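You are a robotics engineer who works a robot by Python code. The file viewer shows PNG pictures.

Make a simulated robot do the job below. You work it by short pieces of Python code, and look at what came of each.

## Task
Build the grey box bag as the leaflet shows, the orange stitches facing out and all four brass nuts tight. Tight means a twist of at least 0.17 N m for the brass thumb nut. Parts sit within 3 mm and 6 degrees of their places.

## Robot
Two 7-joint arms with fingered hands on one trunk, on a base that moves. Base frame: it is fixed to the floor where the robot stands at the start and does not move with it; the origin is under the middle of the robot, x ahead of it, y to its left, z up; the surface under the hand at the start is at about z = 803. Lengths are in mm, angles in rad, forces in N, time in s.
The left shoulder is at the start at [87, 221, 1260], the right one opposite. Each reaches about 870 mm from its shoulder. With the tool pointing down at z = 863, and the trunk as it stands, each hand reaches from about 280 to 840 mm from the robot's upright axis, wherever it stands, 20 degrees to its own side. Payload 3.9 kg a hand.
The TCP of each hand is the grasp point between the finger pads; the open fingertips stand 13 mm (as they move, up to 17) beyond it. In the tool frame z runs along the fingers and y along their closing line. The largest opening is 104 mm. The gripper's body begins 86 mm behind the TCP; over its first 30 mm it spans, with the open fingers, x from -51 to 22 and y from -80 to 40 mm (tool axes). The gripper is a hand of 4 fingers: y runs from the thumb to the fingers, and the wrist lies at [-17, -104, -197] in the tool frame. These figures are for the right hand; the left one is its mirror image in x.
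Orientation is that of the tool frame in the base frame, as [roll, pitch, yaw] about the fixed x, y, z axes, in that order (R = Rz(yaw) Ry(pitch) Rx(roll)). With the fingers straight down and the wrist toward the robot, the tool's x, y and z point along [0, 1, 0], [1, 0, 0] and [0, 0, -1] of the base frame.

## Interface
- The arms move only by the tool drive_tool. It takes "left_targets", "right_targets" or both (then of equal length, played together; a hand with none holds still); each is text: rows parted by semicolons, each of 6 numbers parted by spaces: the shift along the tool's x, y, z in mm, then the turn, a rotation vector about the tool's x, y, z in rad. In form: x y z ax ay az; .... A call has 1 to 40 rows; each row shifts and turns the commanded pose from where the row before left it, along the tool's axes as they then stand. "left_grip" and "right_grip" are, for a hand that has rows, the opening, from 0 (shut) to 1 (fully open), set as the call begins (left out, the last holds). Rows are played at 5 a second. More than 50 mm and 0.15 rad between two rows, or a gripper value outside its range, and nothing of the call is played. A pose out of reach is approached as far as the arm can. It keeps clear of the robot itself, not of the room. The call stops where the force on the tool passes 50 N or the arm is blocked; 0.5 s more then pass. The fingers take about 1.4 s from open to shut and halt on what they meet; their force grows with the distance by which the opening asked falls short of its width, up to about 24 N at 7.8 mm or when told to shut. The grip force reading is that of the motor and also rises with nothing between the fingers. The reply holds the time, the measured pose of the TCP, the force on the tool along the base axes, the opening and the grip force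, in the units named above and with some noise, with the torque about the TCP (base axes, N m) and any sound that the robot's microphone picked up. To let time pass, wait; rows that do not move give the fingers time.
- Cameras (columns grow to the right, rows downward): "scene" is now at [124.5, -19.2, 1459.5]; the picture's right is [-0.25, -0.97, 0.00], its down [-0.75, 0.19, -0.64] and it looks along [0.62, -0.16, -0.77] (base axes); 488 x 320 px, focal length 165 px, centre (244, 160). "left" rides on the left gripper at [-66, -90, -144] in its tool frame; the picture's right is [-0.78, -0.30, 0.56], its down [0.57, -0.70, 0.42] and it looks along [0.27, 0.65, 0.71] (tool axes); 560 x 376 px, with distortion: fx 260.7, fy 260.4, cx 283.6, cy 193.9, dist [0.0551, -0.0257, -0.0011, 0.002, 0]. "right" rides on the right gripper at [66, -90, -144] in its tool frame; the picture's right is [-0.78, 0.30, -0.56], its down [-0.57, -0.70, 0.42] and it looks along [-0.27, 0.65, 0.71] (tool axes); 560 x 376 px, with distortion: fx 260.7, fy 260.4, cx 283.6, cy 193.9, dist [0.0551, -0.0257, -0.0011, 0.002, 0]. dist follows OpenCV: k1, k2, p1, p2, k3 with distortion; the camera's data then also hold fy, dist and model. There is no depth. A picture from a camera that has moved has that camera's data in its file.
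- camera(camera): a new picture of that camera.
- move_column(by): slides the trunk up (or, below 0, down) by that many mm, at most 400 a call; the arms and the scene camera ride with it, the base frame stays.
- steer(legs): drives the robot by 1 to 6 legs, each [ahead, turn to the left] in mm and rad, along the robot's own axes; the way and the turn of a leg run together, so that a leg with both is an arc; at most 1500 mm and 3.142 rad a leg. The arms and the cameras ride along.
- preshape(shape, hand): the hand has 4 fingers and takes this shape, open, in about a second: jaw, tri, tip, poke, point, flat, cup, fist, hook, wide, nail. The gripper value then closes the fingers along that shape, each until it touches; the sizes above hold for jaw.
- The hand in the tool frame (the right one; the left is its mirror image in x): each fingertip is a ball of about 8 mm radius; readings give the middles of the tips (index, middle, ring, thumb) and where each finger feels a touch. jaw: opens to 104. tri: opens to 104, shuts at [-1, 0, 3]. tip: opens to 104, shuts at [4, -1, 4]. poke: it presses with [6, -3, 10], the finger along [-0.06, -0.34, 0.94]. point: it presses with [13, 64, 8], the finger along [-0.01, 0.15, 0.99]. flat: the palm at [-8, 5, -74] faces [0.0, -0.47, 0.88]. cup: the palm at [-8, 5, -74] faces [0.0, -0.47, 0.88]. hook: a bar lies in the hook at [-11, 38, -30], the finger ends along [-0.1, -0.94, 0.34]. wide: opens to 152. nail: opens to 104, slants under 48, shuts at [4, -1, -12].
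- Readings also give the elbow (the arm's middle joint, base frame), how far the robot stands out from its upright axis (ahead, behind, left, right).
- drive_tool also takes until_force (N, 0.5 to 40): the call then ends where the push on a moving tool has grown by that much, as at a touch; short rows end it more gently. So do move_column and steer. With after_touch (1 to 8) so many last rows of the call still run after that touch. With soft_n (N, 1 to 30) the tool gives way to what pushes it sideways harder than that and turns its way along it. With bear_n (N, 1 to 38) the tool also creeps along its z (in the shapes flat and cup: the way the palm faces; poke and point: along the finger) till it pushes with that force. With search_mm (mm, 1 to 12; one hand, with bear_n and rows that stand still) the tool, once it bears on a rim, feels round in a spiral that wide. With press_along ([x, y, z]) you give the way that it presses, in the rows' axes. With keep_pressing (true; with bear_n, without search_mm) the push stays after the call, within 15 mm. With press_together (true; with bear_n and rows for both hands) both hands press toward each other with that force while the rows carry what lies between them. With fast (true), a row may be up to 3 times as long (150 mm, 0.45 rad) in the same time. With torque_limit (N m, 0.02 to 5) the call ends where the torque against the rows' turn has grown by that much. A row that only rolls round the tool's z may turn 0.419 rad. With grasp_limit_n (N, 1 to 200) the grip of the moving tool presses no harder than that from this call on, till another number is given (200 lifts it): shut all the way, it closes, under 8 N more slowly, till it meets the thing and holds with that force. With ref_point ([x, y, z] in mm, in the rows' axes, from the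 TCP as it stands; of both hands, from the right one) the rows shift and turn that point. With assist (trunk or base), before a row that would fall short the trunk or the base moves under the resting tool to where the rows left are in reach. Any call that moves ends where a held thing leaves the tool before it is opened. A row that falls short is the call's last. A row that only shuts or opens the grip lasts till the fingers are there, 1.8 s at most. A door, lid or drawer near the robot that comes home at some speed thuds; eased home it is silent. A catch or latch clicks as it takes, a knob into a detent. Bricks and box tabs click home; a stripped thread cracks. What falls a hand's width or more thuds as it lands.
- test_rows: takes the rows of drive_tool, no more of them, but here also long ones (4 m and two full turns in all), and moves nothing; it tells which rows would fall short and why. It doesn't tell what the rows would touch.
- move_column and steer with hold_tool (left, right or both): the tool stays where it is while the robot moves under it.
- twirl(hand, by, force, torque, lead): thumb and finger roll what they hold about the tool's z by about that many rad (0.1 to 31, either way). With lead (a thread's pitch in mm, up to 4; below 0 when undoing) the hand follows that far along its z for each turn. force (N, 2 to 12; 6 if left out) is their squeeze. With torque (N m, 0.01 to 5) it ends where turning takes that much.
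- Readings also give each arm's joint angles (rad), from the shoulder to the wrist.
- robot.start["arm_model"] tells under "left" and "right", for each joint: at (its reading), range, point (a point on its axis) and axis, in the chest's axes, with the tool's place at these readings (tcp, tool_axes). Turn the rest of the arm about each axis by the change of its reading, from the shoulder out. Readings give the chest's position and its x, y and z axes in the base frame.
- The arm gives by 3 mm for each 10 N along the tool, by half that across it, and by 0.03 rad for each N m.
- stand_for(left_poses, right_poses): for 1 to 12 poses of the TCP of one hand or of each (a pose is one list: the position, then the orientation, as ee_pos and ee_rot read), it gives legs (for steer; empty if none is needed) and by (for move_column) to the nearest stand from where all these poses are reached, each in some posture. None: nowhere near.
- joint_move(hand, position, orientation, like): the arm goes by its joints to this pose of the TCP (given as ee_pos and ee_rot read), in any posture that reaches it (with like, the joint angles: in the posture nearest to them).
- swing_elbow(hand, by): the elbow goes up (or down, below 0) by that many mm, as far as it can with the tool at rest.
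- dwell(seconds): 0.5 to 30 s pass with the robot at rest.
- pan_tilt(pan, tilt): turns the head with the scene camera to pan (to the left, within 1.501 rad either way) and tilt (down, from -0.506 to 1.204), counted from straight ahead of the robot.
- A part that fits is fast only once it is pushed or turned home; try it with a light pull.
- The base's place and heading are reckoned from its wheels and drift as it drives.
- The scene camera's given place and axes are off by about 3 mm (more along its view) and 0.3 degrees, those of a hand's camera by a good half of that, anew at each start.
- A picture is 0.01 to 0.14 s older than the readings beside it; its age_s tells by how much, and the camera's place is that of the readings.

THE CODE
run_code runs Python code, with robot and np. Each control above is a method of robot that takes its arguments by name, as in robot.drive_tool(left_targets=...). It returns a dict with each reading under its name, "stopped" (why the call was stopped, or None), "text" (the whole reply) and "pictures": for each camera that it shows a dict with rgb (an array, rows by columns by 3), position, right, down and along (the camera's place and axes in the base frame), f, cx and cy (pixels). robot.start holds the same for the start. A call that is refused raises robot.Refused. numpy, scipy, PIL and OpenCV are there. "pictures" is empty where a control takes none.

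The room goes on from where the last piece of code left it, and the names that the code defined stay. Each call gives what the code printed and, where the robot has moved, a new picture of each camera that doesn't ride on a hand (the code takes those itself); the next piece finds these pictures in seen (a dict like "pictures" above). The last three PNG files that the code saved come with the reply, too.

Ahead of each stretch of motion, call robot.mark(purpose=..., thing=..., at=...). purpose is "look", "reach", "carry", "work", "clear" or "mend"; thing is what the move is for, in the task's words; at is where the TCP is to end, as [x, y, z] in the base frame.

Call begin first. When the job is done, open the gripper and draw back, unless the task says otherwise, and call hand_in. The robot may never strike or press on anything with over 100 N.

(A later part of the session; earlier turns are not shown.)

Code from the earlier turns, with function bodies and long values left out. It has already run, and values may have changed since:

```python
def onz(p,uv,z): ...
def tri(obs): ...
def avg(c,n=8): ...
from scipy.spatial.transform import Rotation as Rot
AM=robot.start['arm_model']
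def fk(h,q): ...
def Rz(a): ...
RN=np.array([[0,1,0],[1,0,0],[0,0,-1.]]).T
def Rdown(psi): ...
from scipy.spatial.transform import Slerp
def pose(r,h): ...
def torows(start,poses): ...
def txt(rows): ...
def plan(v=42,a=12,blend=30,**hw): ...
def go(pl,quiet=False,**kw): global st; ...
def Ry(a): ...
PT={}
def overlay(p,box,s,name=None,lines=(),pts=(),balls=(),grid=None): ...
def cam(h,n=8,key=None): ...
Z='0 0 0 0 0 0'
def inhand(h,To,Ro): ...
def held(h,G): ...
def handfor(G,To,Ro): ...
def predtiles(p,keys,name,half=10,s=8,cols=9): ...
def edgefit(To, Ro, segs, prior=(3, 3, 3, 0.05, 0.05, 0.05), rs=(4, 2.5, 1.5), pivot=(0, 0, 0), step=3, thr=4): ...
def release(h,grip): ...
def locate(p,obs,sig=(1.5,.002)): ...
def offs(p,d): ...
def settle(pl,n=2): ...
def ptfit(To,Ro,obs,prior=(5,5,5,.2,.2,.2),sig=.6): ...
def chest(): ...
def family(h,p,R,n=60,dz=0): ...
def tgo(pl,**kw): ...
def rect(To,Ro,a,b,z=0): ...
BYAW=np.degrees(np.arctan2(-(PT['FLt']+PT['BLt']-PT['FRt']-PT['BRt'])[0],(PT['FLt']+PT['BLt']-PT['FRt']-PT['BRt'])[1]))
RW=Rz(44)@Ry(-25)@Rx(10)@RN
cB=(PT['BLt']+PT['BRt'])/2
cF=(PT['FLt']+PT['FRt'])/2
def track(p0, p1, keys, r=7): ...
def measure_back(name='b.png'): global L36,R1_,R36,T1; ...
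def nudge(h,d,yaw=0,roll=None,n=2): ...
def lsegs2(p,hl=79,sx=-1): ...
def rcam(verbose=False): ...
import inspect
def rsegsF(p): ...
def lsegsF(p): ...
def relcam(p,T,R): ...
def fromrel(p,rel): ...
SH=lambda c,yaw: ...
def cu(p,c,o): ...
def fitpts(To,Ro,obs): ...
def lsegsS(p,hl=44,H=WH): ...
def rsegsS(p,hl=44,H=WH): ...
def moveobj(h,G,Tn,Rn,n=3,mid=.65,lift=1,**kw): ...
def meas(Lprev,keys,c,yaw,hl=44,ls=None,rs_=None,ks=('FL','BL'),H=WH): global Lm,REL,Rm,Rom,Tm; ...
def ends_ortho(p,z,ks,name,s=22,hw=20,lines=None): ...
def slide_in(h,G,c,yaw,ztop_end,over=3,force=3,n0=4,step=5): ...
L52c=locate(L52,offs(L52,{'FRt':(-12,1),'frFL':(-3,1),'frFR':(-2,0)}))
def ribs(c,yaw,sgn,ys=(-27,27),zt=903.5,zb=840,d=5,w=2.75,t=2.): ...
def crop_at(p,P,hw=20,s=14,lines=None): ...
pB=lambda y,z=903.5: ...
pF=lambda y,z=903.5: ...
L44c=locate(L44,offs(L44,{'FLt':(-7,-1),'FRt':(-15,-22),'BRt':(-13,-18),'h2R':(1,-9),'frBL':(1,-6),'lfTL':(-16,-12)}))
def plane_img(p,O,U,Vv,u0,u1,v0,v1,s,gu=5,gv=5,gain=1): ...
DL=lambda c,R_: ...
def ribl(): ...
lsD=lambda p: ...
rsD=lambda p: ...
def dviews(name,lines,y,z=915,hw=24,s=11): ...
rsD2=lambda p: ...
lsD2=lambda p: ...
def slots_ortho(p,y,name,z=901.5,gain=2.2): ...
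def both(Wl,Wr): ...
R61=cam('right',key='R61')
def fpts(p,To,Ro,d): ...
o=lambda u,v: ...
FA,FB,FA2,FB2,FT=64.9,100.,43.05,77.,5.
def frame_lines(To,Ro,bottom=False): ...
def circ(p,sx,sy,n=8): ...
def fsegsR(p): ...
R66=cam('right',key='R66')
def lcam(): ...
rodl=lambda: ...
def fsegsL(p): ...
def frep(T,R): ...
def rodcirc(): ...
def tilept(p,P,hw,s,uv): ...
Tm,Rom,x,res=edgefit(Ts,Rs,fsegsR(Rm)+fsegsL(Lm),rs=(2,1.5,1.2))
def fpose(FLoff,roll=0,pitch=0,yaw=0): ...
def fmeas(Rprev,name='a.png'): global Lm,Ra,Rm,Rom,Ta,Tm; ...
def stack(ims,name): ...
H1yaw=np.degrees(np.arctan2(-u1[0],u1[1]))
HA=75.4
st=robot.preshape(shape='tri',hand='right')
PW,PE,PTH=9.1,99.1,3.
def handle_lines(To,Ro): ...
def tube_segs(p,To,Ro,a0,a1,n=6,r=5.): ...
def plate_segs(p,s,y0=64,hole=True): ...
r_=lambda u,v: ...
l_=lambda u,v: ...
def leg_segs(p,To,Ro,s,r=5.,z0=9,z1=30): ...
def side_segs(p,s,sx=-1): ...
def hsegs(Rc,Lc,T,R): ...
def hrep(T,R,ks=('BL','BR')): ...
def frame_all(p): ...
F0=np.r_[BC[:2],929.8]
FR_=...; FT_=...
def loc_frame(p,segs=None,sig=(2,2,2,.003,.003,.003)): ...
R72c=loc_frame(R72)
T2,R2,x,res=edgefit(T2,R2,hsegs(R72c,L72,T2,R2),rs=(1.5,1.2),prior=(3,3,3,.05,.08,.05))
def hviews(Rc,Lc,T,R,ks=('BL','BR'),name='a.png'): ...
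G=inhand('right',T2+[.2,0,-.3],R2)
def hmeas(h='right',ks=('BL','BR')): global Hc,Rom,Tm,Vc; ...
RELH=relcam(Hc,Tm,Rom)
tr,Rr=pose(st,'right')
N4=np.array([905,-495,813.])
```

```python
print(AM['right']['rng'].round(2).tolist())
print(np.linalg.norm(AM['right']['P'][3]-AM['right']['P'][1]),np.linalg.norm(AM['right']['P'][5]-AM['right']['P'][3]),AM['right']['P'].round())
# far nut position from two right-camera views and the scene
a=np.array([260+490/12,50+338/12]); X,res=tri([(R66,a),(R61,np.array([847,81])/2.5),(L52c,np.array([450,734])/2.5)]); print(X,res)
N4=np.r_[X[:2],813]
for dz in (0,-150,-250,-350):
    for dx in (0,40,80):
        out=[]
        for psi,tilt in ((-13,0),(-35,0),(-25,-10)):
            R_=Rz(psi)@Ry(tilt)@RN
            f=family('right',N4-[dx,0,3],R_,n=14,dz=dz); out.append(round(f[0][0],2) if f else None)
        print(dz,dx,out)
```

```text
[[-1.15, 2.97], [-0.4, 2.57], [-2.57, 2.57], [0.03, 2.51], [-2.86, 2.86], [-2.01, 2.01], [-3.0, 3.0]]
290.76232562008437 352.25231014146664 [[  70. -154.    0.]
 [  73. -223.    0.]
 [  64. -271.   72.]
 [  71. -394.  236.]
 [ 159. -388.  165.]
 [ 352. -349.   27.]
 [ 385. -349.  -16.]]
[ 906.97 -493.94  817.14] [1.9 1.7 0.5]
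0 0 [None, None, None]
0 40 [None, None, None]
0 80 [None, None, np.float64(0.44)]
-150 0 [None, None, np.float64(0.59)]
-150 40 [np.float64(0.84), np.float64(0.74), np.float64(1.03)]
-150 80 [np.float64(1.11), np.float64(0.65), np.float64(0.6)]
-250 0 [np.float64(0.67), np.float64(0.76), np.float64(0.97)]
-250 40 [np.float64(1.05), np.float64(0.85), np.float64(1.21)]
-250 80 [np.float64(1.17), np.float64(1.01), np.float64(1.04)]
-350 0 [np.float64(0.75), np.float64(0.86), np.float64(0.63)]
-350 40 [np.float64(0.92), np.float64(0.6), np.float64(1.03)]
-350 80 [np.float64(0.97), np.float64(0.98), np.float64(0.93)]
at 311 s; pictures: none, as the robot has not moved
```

```python
robot.mark(purpose='clear',thing='handle',at=[574,-379,960])
release('right',0.27)
H1c=(PT['h1R']+PT['h1L'])/2; ap1=H1c+[0,0,HA]
Rg=Rz(H1yaw)@RN; tg=ap1-Rg@[1.3,-.4,2.5]; print(tg)
tr,Rr=pose(st,'right'); t,R=pose(st,'left')
Wr=[(tr+[0,0,38],Rr),(np.array([625,-300,1045.]),Slerp([0,1],Rot.from_matrix([Rr,RW]))(.5).as_matrix()),(np.array([574,-379,965.]),RW)]
Wl=[(tg+[-15,-10,62],Rg),(tg+[0,0,30],Rg)]
print(both(Wl,Wr))
robot.mark(purpose='reach',thing='second handle',at=tg.tolist())
st=robot.preshape(shape='tri',hand='left')
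tgo(settle(plan(left=Wl,right=Wr,blend=22),4),left_grip=0.25)
L73=cam('left',key='L73'); R73=cam('right',key='R73')
print(st['left_fingertips'])
overlay(L73,(0,0,560,376),2.5,'a.png',lines=handle_lines(H1c,Rz(H1yaw))+rodcirc())
overlay(R73,(0,0,400,300),3.3,'b.png',lines=handle_lines(H1c,Rz(H1yaw))+rodcirc()+frame_lines(FT_,FR_))
```

```text
[663.99  93.03 893.84]
left hand would fall short: row 1, 2, 3 (row 1: joint 5 at its end (1 is at the shoulder); short by 52.0 mm and 0.576 rad; another posture of the arm reaches the last pose; with assist the robot looks for a place from which the rows are in reach)
NOT MOVED: left hand would fall short: row 5, 6, 7, 8, 9, 10, 11 (row 5: joint 5 at its end (1 is at the shoulder); short by 3.0 mm and 0.035 rad; another posture of the arm reaches the last pose; with assist the robot looks for a place from which the rows are in reach)
left fingertips at the last pose, as now bent (base frame): [[721.0, 80.0, 920.0], [723.0, 102.0, 919.0], [657.0, 124.0, 973.0], [604.0, 96.0, 922.0]]
right fingertips at the last pose, as now bent (base frame): [[581.0, -358.0, 972.0], [596.0, -371.0, 969.0], [580.0, -426.0, 1007.0], [558.0, -392.0, 953.0]]
Traceback (most recent call last):
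  File "code197", line 11, in <module>
    tgo(settle(plan(left=Wl,right=Wr,blend=22),4),left_grip=0.25)
    ~~~^^^^^^^^^^^^^^^^^^^^^^^^^^^^^^^^^^^^^^^^^^^^^^^^^^^^^^^^^^
  File "code56", line 6, in tgo
    if not tx.startswith('every row is in reach'): print('NOT MOVED:',tx); raise RuntimeError('rows fall short')
                                                                           ^^^^^^^^^^^^^^^^^^^^^^^^^^^^^^^^^^^^^
RuntimeError: rows fall short
at 313 s; pictures: scene
```

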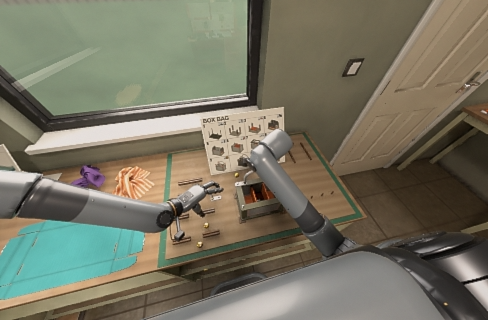

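```python
q=np.array(st['left_joint angles']); print(q, st['left_elbow'], AM['left']['rng'].round(2).tolist())
tgH=tg+[0,0,70]
fam=family('left',tgH,Rg,n=60)
fam.sort(key=lambda o:np.abs(o[1]-q).max())
for m,qq,el in fam[:8]: print(round(m,2),qq.round(2),el.round())
def simq(h,qa,qb,n=9):
    for s in np.linspace(0,1,n):
        t_,R_,pts,_=fk(h,qa+(qb-qa)*s); t_=t_+chest(); print(t_.round(),'z',R_[:,2].round(2),'y',R_[:,1].round(2),'elbow',(pts[3]+chest()).round())
simq('left',q,fam[0][1])
```

```text
[ 1.53  0.96 -2.24  2.18  2.3   0.64 -0.62] [478.8, 375.6, 1381.0] [[-1.15, 2.97], [-0.4, 2.57], [-2.57, 2.57], [0.03, 2.51], [-2.86, 2.86], [-2.01, 2.01], [-3.0, 3.0]]
0.45 [ 0.62  0.89 -1.19  2.06  0.25 -1.24  1.38] [ 386.  414. 1194.]
0.46 [ 0.58  0.87 -1.14  2.05  0.24 -1.26  1.34] [ 379.  411. 1183.]
0.45 [ 0.71  0.93 -1.28  2.07  0.28 -1.21  1.45] [ 398.  418. 1213.]
0.47 [ 0.51  0.82 -1.07  2.05  0.21 -1.28  1.27] [ 367.  404. 1165.]
0.52 [ 0.22  0.48 -0.74  1.99  0.01 -1.36  0.89] [ 304.  336. 1086.]
0.56 [ 0.08  0.2  -0.57  1.95 -0.15 -1.37  0.61] [ 265.  264. 1057.]
0.11 [-0.06 -0.29 -0.34  1.89 -0.42 -1.28  0.18] [ 229.  132. 1065.]
0.07 [-0.07 -0.33 -0.32  1.89 -0.44 -1.27  0.14] [ 227.  121. 1069.]
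[582.  34. 949.] z [ 0.14 -0.42 -0.89] y [ 0.61 -0.68  0.42] elbow [ 478.  378. 1379.]
[534. -17. 952.] z [-0.11 -0.51 -0.86] y [ 0.54 -0.75  0.38] elbow [ 476.  382. 1353.]
[498. -43. 954.] z [-0.3  -0.47 -0.83] y [ 0.47 -0.83  0.3 ] elbow [ 472.  386. 1327.]
[482. -51. 950.] z [-0.4  -0.36 -0.84] y [ 0.42 -0.89  0.18] elbow [ 464.  391. 1301.]
[488. -46. 942.] z [-0.42 -0.25 -0.87] y [ 0.43 -0.9   0.05] elbow [ 454.  396. 1277.]
[516. -32. 934.] z [-0.38 -0.15 -0.91] y [ 0.54 -0.84 -0.08] elbow [ 440.  400. 1253.]
[561.  -6. 933.] z [-0.29 -0.08 -0.95] y [ 0.72 -0.68 -0.16] elbow [ 425.  405. 1232.]
[614.  34. 942.] z [-0.16 -0.04 -0.99] y [ 0.9  -0.41 -0.13] elbow [ 406.  409. 1212.]
[664.  93. 964.] z [-0. -0. -1.] y [ 1.   -0.03 -0.  ] elbow [ 386.  414. 1194.]
at 313 s; pictures: none, as the robot has not moved
```

```python
def tipped2(h,qa,qb,t0,te,Re,gain,bulge,up=20,n=10):
    W=[]
    for s in np.linspace(0,1,n+1)[1:]:
        t_,R_,_,_=fk(h,qa+(qb-qa)*s); t_=t_+chest()
        z=R_[:,2]; ax=np.cross([0,0,-1],z); ang=np.arcsin(min(1,np.linalg.norm(ax))); ax/=np.linalg.norm(ax)+1e-9
        R2_=Rot.from_rotvec(ax*ang*(gain-1)*np.sin(s*np.pi)).as_matrix()@R_
        lin=t0+(te-t0)*s
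        W.append((lin+(t_-lin)*bulge+[0,0,up*np.sin(s*np.pi)],R2_))
    W[-1]=(te,Re); return W
t,R=pose(st,'left'); ok=[]
for qi in (0,4):
  for bulge in (0,.25,.5):
    for gain in (.7,.85,1,1.15,1.3):
        W=tipped2('left',q,fam[qi][1],t,tgH,Rg,gain,bulge)+[(tg+[0,0,30],Rg)]
        pl=settle(plan(left=W,right=Wr,blend=15),3)
        tx=robot.test_rows(**pl)['text']; good=tx.startswith('every')
        print(qi,bulge,gain,len(pl['left_targets'].split(';')),good or tx[:110])
        if good: ok.append((qi,bulge,gain))
```

```text
0 0 0.7 22 True
0 0 0.85 22 True
0 0 1 23 True
0 0 1.15 24 True
0 0 1.3 25 True
0 0.25 0.7 22 True
0 0.25 0.85 22 True
0 0.25 1 23 True
0 0.25 1.15 24 True
0 0.25 1.3 25 True
0 0.5 0.7 22 True
0 0.5 0.85 22 True
0 0.5 1 23 True
0 0.5 1.15 24 True
0 0.5 1.3 25 True
4 0 0.7 24 True
4 0 0.85 24 True
4 0 1 25 True
4 0 1.15 25 True
4 0 1.3 26 True
4 0.25 0.7 24 True
4 0.25 0.85 24 True
4 0.25 1 25 True
4 0.25 1.15 25 True
4 0.25 1.3 26 True
4 0.5 0.7 24 True
4 0.5 0.85 24 True
4 0.5 1 25 True
4 0.5 1.15 25 True
4 0.5 1.3 26 True
at 318 s; pictures: scene
```

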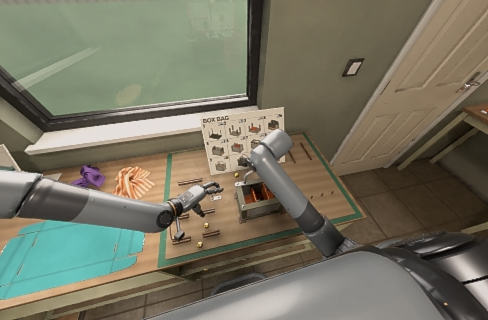

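```python
W=tipped2('left',q,fam[0][1],t,tgH,Rg,.85,0)+[(tg+[0,0,30],Rg)]
tgo(settle(plan(left=W,right=Wr,blend=15),4),left_grip=0.25)
L73=cam('left',key='L73'); R73=cam('right',key='R73')
print(st['left_fingertips'],st['left_joint angles'],st['right_joint angles'])
overlay(L73,(0,0,560,376),2.5,'a.png',lines=handle_lines(H1c,Rz(H1yaw))+rodcirc())
overlay(R73,(0,0,400,300),3.3,'b.png',lines=handle_lines(H1c,Rz(H1yaw))+rodcirc()+frame_lines(FT_,FR_))
```

```text
t 324.7 stopped None
left [663.4  93.8 924. ] [3.141, 0.001, 1.535] F [ 0.1 -0.2 -1.3] M [0.0, 0.05, -0.01] w 26.7 g 0.1
right [ 574.1 -381.2  965.9] [2.703, -0.152, 2.403] F [ 0.3 -0.2 -0.4] M [0.0, -0.03, -0.05] w 27.2 g 0.1
left joints allow a turn about the tool's z of: [6.283, -1.745]
right joints allow a turn about the tool's z of: [2.793, -2.443]
left_mean force [0.07, 0.34, -0.06]
right_mean force [0.19, -0.04, 0.05]
[[-9.5, 20.2, 3.9], [10.3, 21.3, 3.3], [30.9, -6.5, -54.2], [0.0, -21.4, 1.9]] [1.297, 0.942, -2.0, 2.002, 0.288, -0.958, 1.991] [-0.199, 0.412, 0.534, 1.834, 1.518, -1.501, -1.045]
at 325 s; pictures: scene, a.png, b.png
```

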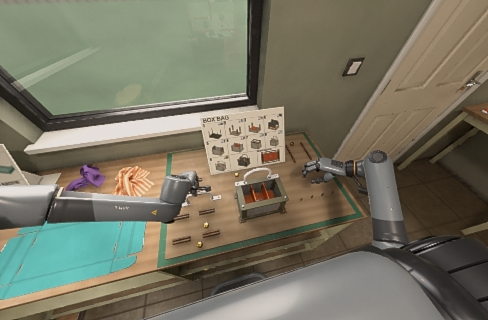

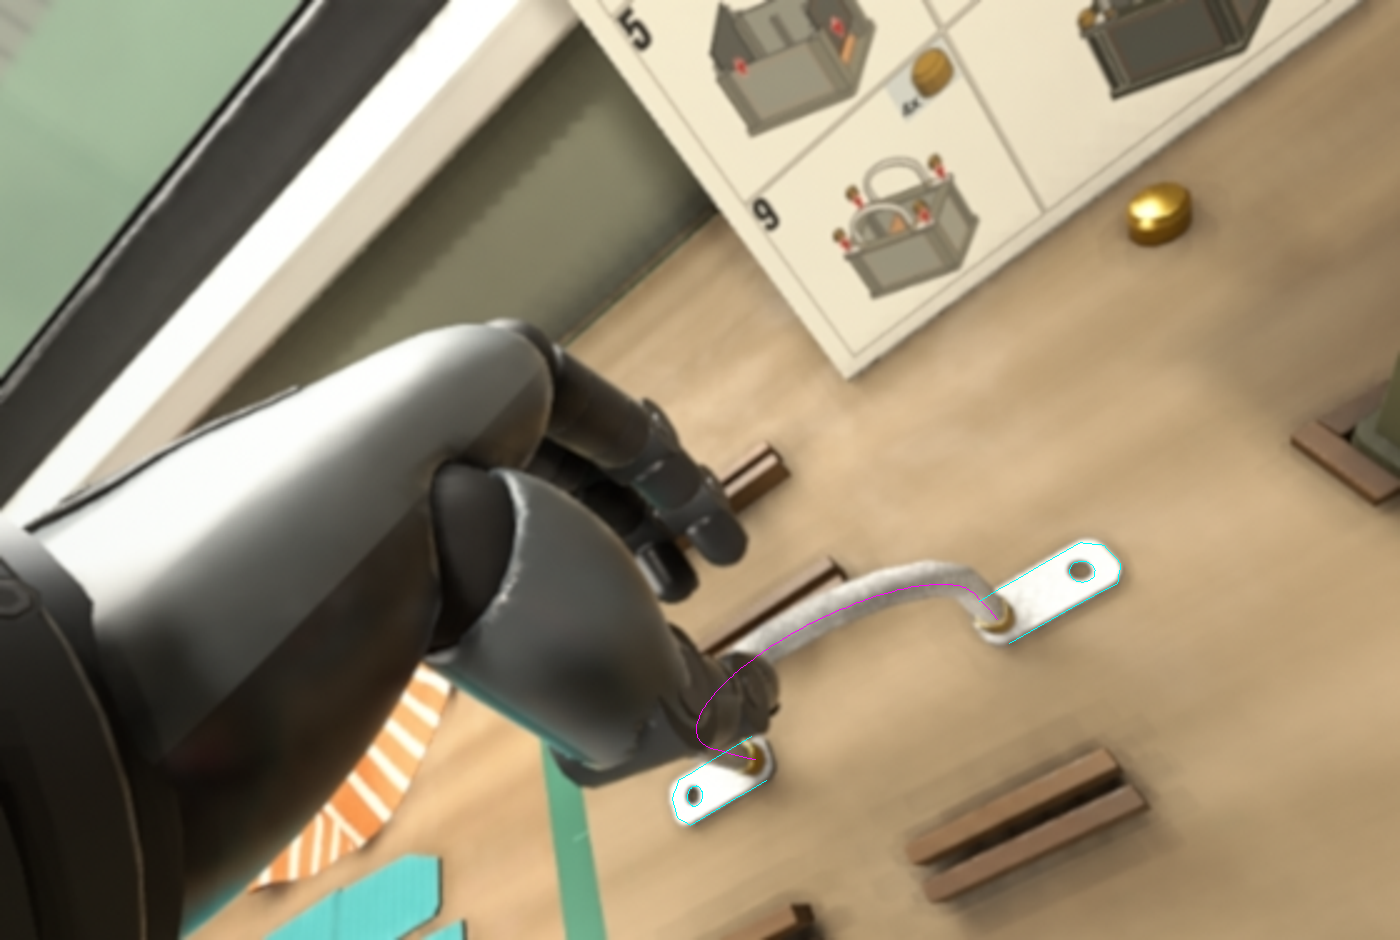

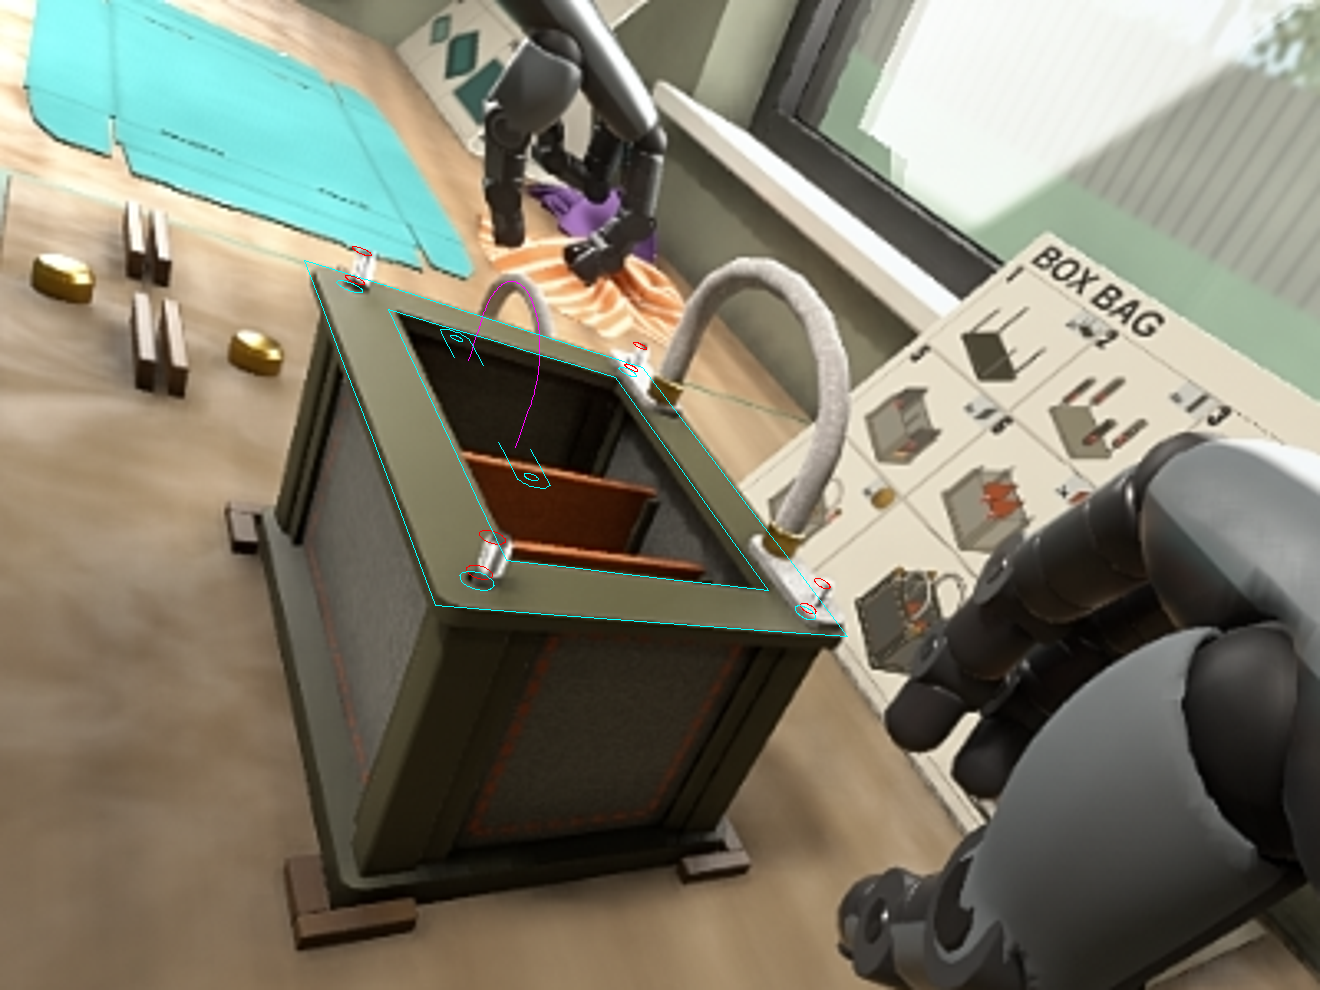

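```python
tg=ap1-Rg@[0.4,-.4,3.2]
tgo(settle(plan(left=[(tg,Rg)],v=14,a=6),2),until_force=2.5)
go({'left_targets':Z},left_grip=0,grasp_limit_n=14)
t,R=pose(st,'left'); G=inhand('left',H1c,Rz(H1yaw)); print(G[0])
th,Rh=handfor(G,np.r_[cF[:2],943+14+PTH],Rz(BYAW))
robot.mark(purpose='carry',thing='second handle',at=(th-[0,0,26]).tolist())
pl=settle(plan(left=[(t+[0,0,45],R),(np.array([600,70,1030.]),R),(np.array([530,10,1048.]),Rh),(th+[0,25,12],Rh),(th,Rh)],v=36,a=8,blend=28),4)
tgo(pl)
L74=cam('left',key='L74'); R74=cam('right',key='R74')
To,Ro=held('left',G)
overlay(L74,(140,100,560,376),3.2,'a.png',lines=handle_lines(To,Ro)+rodcirc()+[(l,(0,255,0)) for l in frame_lines(FT_,FR_)])
overlay(R74,(60,0,300,200),5,'b.png',lines=handle_lines(To,Ro)+rodcirc()+[(l,(0,255,0)) for l in frame_lines(FT_,FR_)])
```

```text
t 326.4 stopped None
left [664.9  93.2 893.9] [-3.141, 0.002, 1.533] F [ 0.  -0.2  0.2] M [0.01, -0.01, 0.01] w 26.7 g 0.0
left joints allow a turn about the tool's z of: [6.283, -1.92]
left_mean force [0.09, -0.24, -0.37]
t 328.1 stopped None
left [664.9  93.4 893.9] [3.141, 0.003, 1.536] F [-0.2 -0.2 -1.2] M [-0.02, -0.01, 0.0] w 5.7 g 14.4
left joints allow a turn about the tool's z of: [6.283, -1.92]
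left_mean force [-0.08, -0.13, 0.06]
left_touch [[-8.5, 3.9, 3.4], [10.7, 3.0, 4.4], None, [0.5, -7.2, 2.1]]
[ 1.13 -1.35 77.95]
t 332.3 stopped None
left [ 532.9 -175.1 1036.1] [-3.141, 0.003, 1.536] F [-0.6 -0.4 -0.5] M [-0.02, 0.01, 0.0] w 5.7 g 14.3
left joints allow a turn about the tool's z of: [1.745, -1.047]
left_mean force [0.01, -0.22, -0.48]
left_touch [[-8.3, 3.5, 4.1], [11.3, 2.3, 2.8], None, [0.7, -7.0, 1.6]]
at 332 s; pictures: scene, a.png, b.png
```

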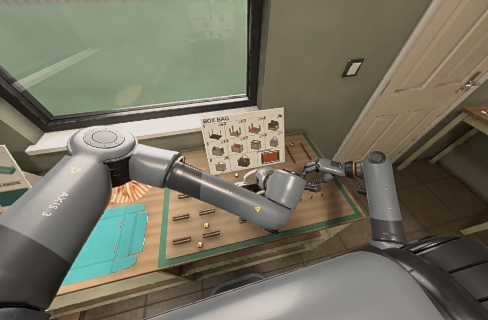

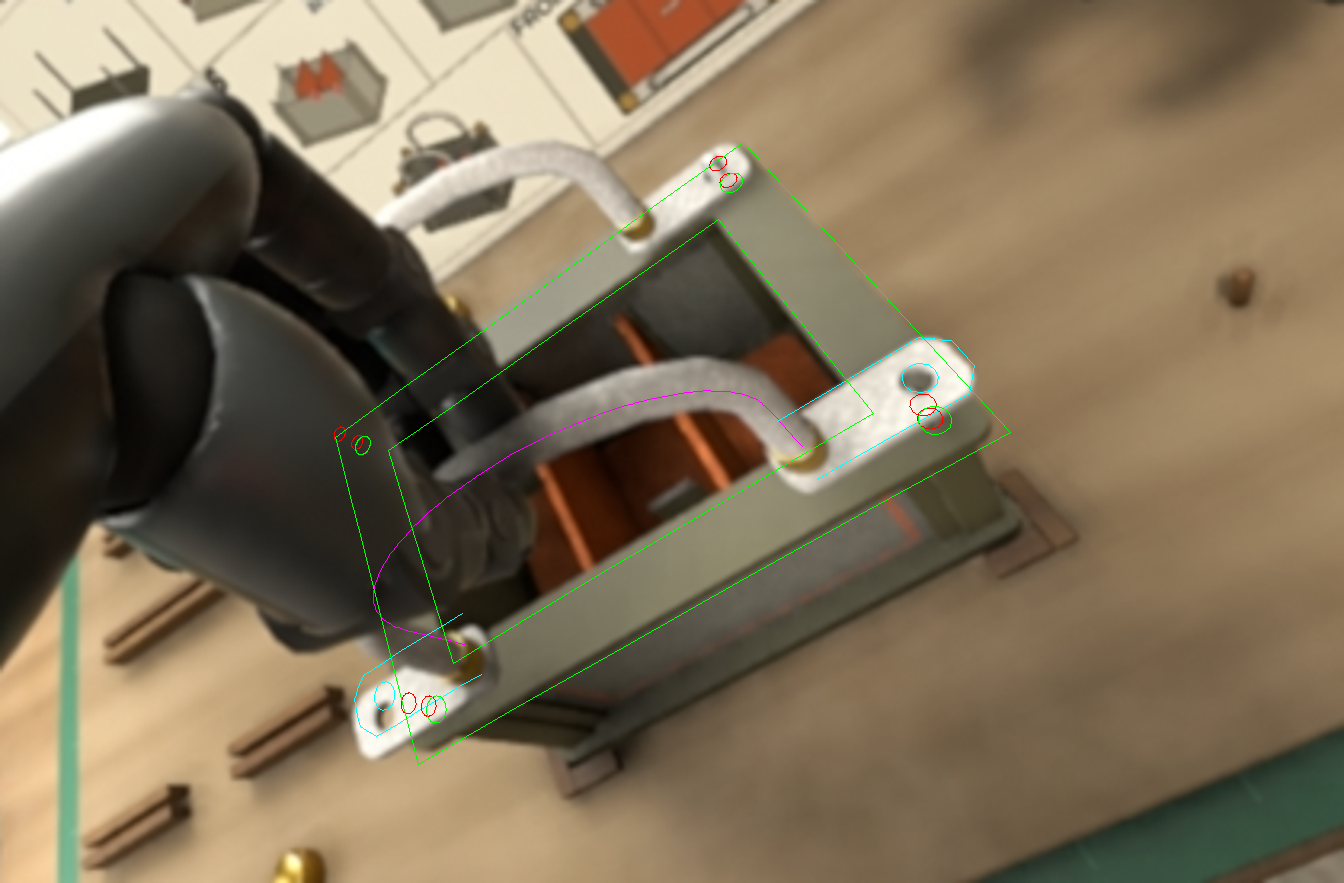

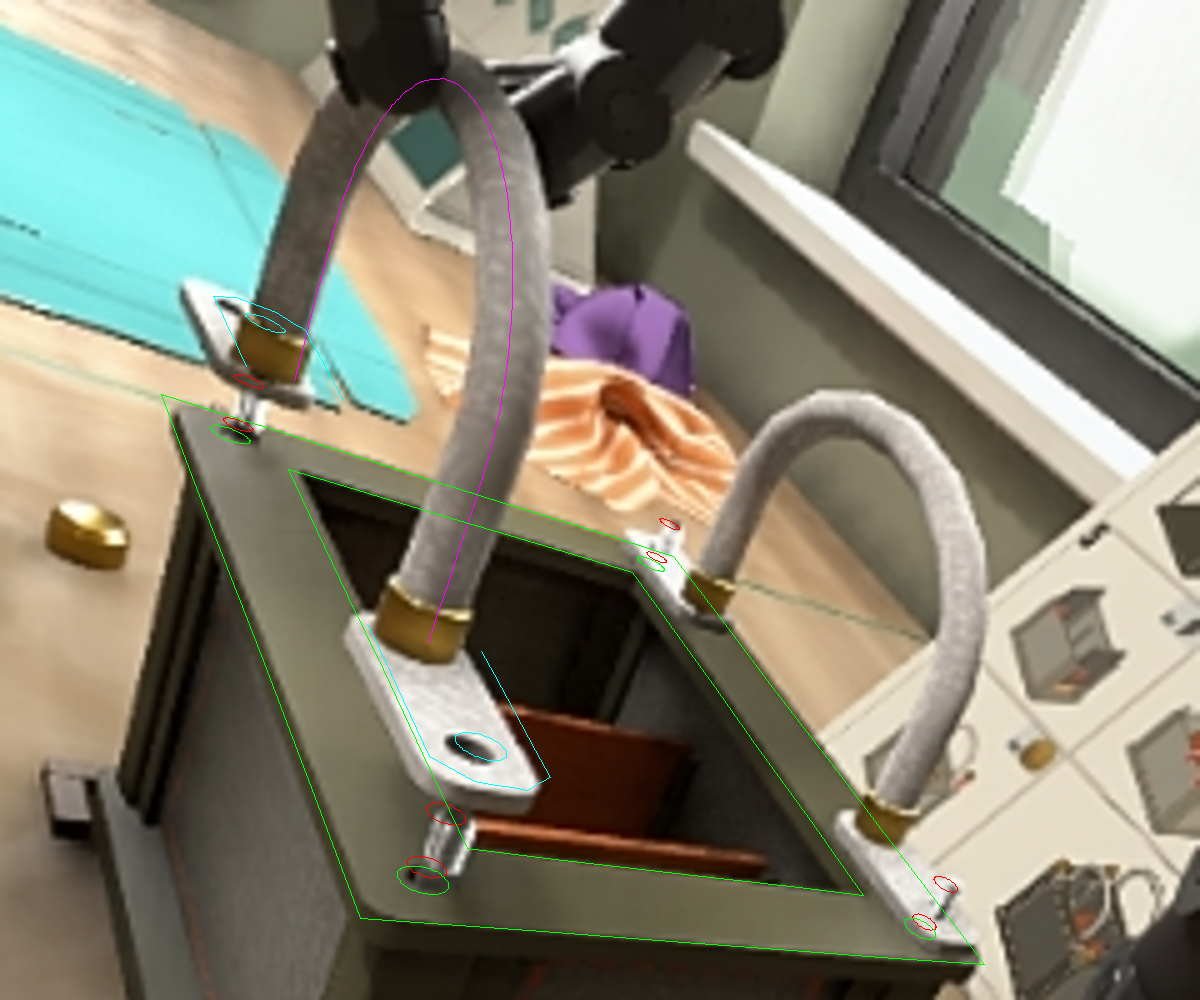

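```python
predtiles(R73,['FLt','FRt','BLt','BRt','lfTL','lfTR'],'a.png',half=10,s=8,cols=7)
predtiles(L74,['BRt','lfTL','lfTR'],'b.png',half=10,s=8,cols=7)
```

```text
at 332 s; pictures: a.png, b.png
```

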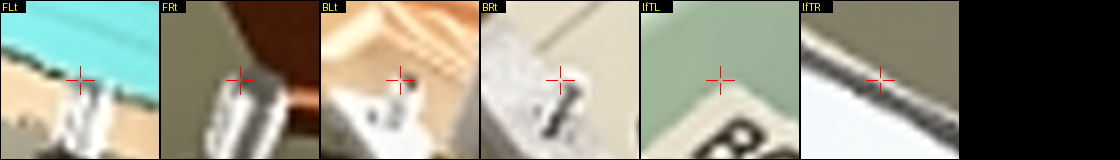

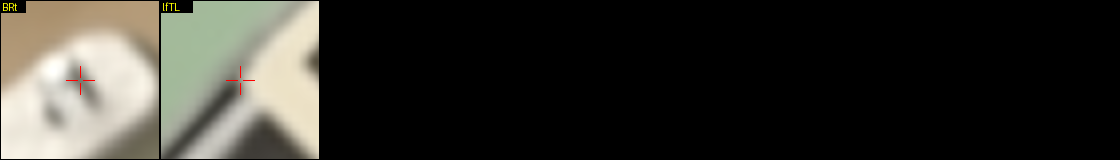

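```python
RV=locate(R73,offs(R73,{'FLt':(8,2),'FRt':(17,2),'BLt':(5,1),'BRt':(11,-2),'lfTL':(5,0)}))
def frame_R(p): return [(p,[-FA,90,0],[-FA,-90,0]),(p,[-FA2,74,0],[-FA2,-74,0]),(p,[-40,FB2,0],[40,FB2,0]),(p,[-45,FB,0],[40,FB,0]),(p,[FA2,74,0],[FA2,-74,0]),(p,[-40,-FB2,0],[40,-FB2,0]),(p,[-55,-FB,0],[55,-FB,0]),(p,[-55,-FB,-5],[55,-FB,-5])]
T_,R_,x,res=edgefit(FT_,FR_,frame_R(RV),rs=(2.5,1.5,1.2),prior=(1,1,.3,.001,.001,.006)); print(T_-F0,Rot.from_matrix(Rz(-BYAW)@R_).as_euler('xyz',degrees=True),res)
FT_,FR_=T_,R_
KRV=['BLt','BRt','lfTL','jFL']
def rcam2():
    q=dict(RV); q['rgb']=avg('right')['rgb']; return locate(q,track(RV,q,KRV),sig=(.7,.001))
R74c=rcam2()
def frame_L(p): return [(p,[-FA,60,-5],[-FA,-85,-5]),(p,[-FA2,35,0],[-FA2,-35,0]),(p,[-20,-FB2,0],[40,-FB2,0]),(p,[-25,-FB,0],[40,-FB,0]),(p,[FA2,0,0],[FA2,-40,0]),(p,[FA,0,0],[FA,-42,0])]
L74c=loc_frame(L74,frame_L)
l_=lambda u,v:np.array([140+u/3.2,100+v/3.2]); r_=lambda u,v:np.array([60+u/5,v/5])
T1,R1=ptfit(To,Ro,[(L74c,[0,-88,0],l_(918,378)),(L74c,[0,88,0],l_(385,717)),(R74c,[0,-88,0],r_(473,746)),(R74c,[0,88,0],r_(229,305)),(R74c,[0,-56,4],r_(423,628)),(R74c,[0,56,4],r_(272,355))],prior=(8,8,8,.1,.05,.2)); hrep(T1,R1,('FL','FR'))
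def hsegs2(Lc,Rc,T,R): return plate_segs(Lc,-1)+plate_segs(Lc,1,80)[:1]+plate_segs(Lc,1,80)[2:]+plate_segs(Rc,-1,68)+leg_segs(Rc,T,R,1)+leg_segs(Rc,T,R,-1,z0=14,z1=34)+tube_segs(Rc,T,R,140,170,3)+tube_segs(Lc,T,R,95,115,2)
T2,R2=T1,R1
for rs in ((2.5,1.5),(1.5,1.2)): T2,R2,x,res=edgefit(T2,R2,hsegs2(L74c,R74c,T2,R2),rs=rs,prior=(3,3,3,.05,.08,.05))
hrep(T2,R2,('FL','FR'))
hviews(L74c,R74c,T2,R2,('FL','FR'))
overlay(R74c,(60,0,300,200),5,'b.png',lines=handle_lines(T2,R2)+rodcirc()+[(l,(0,255,0)) for l in frame_lines(FT_,FR_)])
```

```text
locate [-1.14  0.71 -0.58  0.47  0.59 -0.59] [0.22 0.28 0.29 0.28 0.17]
[-0.59 -1.25  0.28] [-0.1  -0.12 -0.01] [(33, -0.03), (24, 0.08), (22, -0.0), (22, 0.01), (20, -0.12), (24, 0.06), (34, 0.1), (13, -0.63)]
tracked ['BLt', 'BRt', 'lfTL', 'jFL']
locate [ 0.01 -0.07 -0.04 -0.04 -0.04 -0.01] [0.11 0.04 0.03 0.07]
loc_frame [ 1.21 -0.59 10.55] [ 2.83 30.14 -6.93] [0.17, -0.43, 0.45, -0.34, -0.06, 0.06]
ptfit [-5.37 -0.37 -0.03  0.58  2.2   1.93] [0.98 5.82 0.81 0.19 0.91 1.63]
FL [-8.5 -2.5 12.7]  FR [-2.1 -2.7 11.2]  rot [0.55 2.28 2.09]
FL [-7.7 -2.5 13.2]  FR [-2.5 -2.7 11.1]  rot [0.75 2.26 1.72]
at 332 s; pictures: a.png, b.png
```

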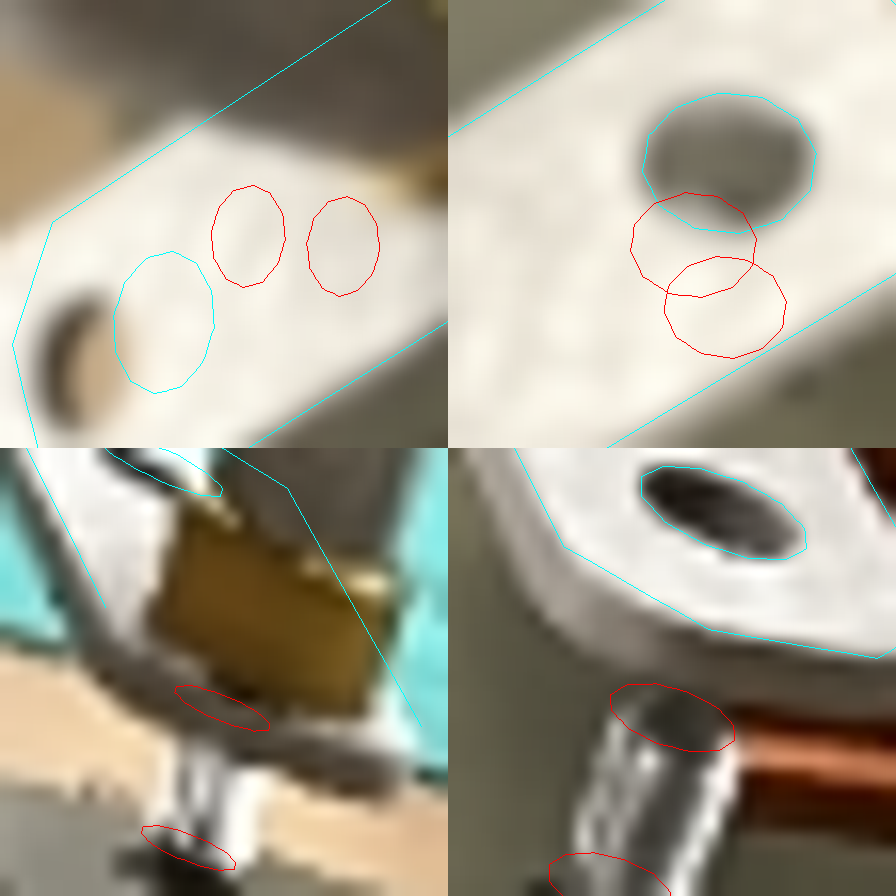

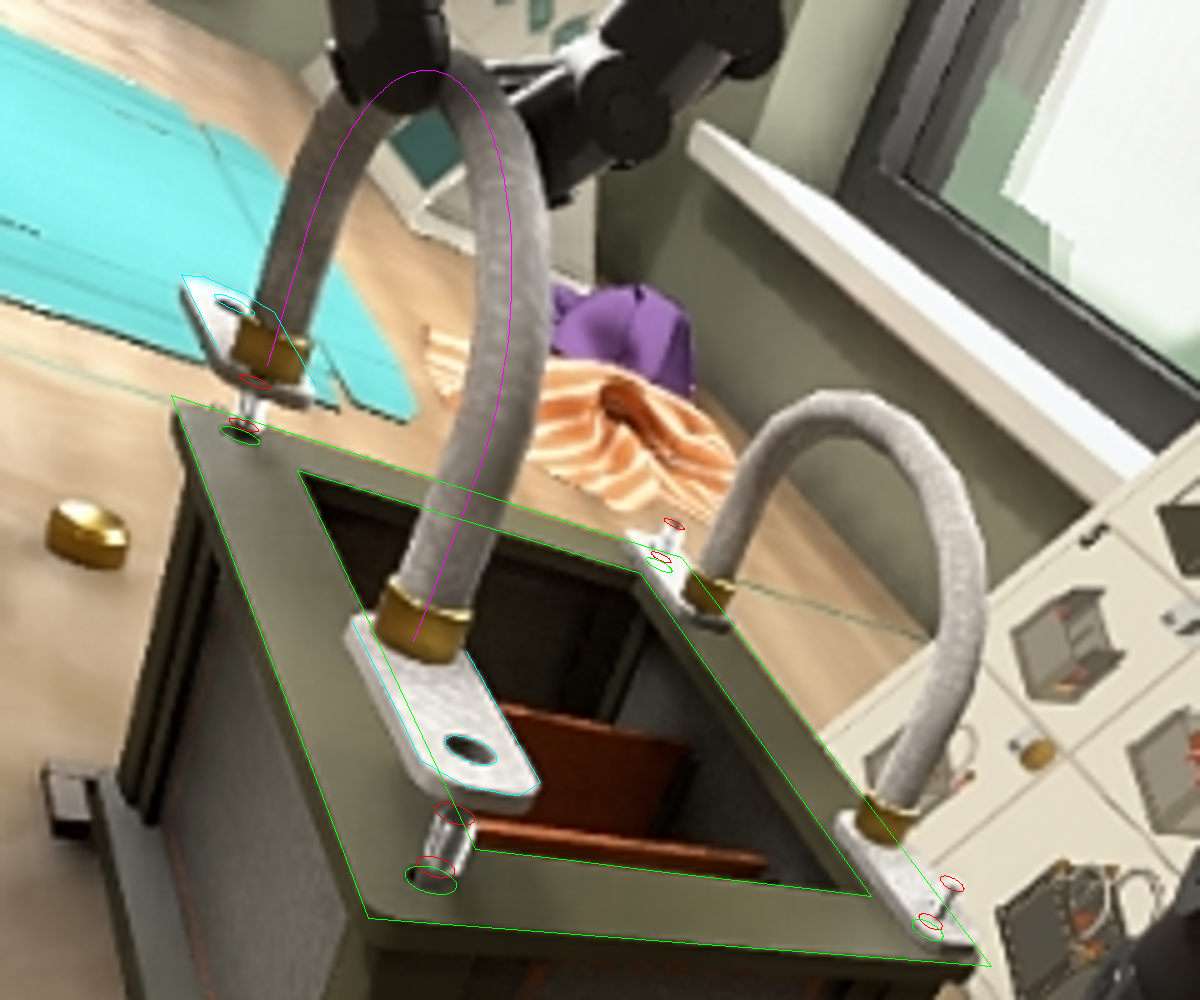

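```python
for nm,c in {'iBR':(FA2,-FB2,0),'iFL':(-FA2,FB2,0),'iBL':(FA2,FB2,0),'iFR':(-FA2,-FB2,0)}.items(): PT[nm]=FT_+FR_@np.array(c)
PT['jFR']=np.ravel(onz(L44c,np.array([1183,566])/2.5,819))
predtiles(L74,['iBR','jFR','BRt'],'b.png',half=10,s=8,cols=7)
L74c=locate(L74,offs(L74,{'BRt':(-24,-6),'lfTL':(2,-2),'iBR':(-12,2)}))
overlay(L74c,(230,130,490,350),5,'a.png',lines=rodcirc()+[(l,(0,255,0)) for l in frame_lines(FT_,FR_)]+[(rect(FT_,FR_,FA,FB,-5),(255,255,0))])
```

```text
locate [-2.3  -1.39  0.25 -0.18 -0.31  0.72] [1.17 0.28 0.74]
at 332 s; pictures: b.png, a.png
```

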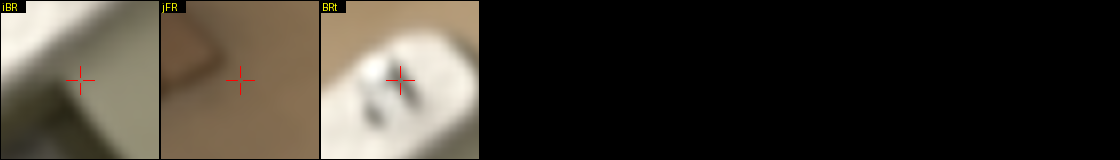

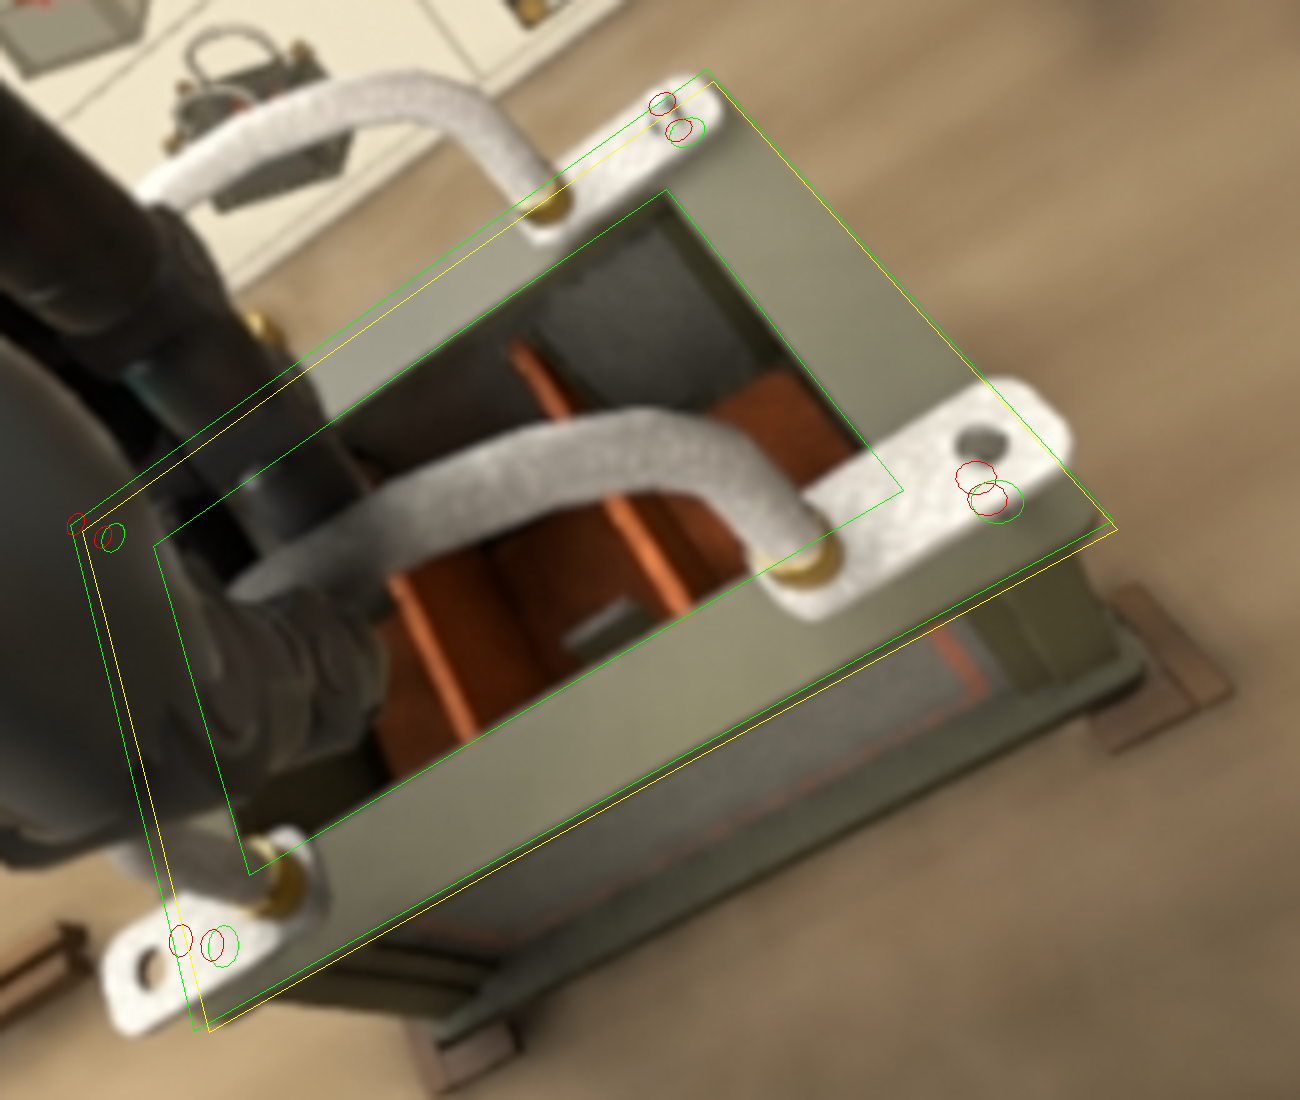

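```python
src=inspect.getsource(edgefit).replace("+[x/pr])","+[np.tile(x/pr/6,36)])")
exec(src.replace('def edgefit','def edgefit_q'))
def loc_frame(p,segs=None,sig=(1.5,1.5,1.5,.002,.002,.002),rs=(3,2,1.2)):
    segs=segs or frame_all
    pv=FR_.T@(p['position']-FT_)
    T,R,x,res=edgefit_q(FT_,FR_,segs(p),prior=sig,rs=rs,pivot=pv)
    q=dict(p); A=FR_@R.T
    q['position']=FT_+A@(p['position']-T)
    for k in ('right','down','along'): q[k]=A@p[k]
    print('loc_frame',q['position']-p['position'],Rot.from_matrix(A).as_rotvec()*1e3,[r[1] for r in res]); return q
def frame_L(p): return [(p,[-FA,70,0],[-FA,-85,0]),(p,[-FA2,35,0],[-FA2,-35,0]),(p,[-20,-FB2,0],[40,-FB2,0]),(p,[-25,-FB,0],[40,-FB,0]),(p,[FA2,0,0],[FA2,-40,0]),(p,[FA,0,0],[FA,-42,0])]
L74d=loc_frame(L74c,frame_L,rs=(2,1.5,1.2)); print(L74d['position']-L74['position'])
T1,R1=ptfit(To,Ro,[(L74d,[0,-88,0],l_(918,378)),(L74d,[0,88,0],l_(385,717)),(R74c,[0,-88,0],r_(473,746)),(R74c,[0,88,0],r_(229,305)),(R74c,[0,-56,4],r_(423,628)),(R74c,[0,56,4],r_(272,355))],prior=(8,8,8,.1,.05,.2)); hrep(T1,R1,('FL','FR'))
T2,R2=T1,R1
for rs in ((2.5,1.5),(1.5,1.2)): T2,R2,x,res=edgefit(T2,R2,hsegs2(L74d,R74c,T2,R2),rs=rs,prior=(3,3,3,.05,.08,.05))
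hrep(T2,R2,('FL','FR'))
hviews(L74d,R74c,T2,R2,('FL','FR'))
overlay(L74d,(230,130,490,350),5,'b.png',lines=rodcirc()+[(l,(0,255,0)) for l in frame_lines(FT_,FR_)]+handle_lines(T2,R2))
```

```text
loc_frame [-0.35  0.05 -0.87] [ 1.28 -0.29 -4.43] [-0.06, 0.2, 0.13, -0.04, -0.17, 0.03]
[-2.64 -1.33 -0.62]
ptfit [-5.25 -0.77 -0.06  0.39  1.47  1.75] [0.39 0.39 0.83 0.86 0.86 1.11]
FL [-8.1 -2.9 12.4]  FR [-2.2 -3.1 11.4]  rot [0.37 1.55 1.91]
FL [-7.8 -2.3 12.8]  FR [-2.4 -2.5 11. ]  rot [0.62 2.63 1.78]
at 332 s; pictures: a.png, b.png
```

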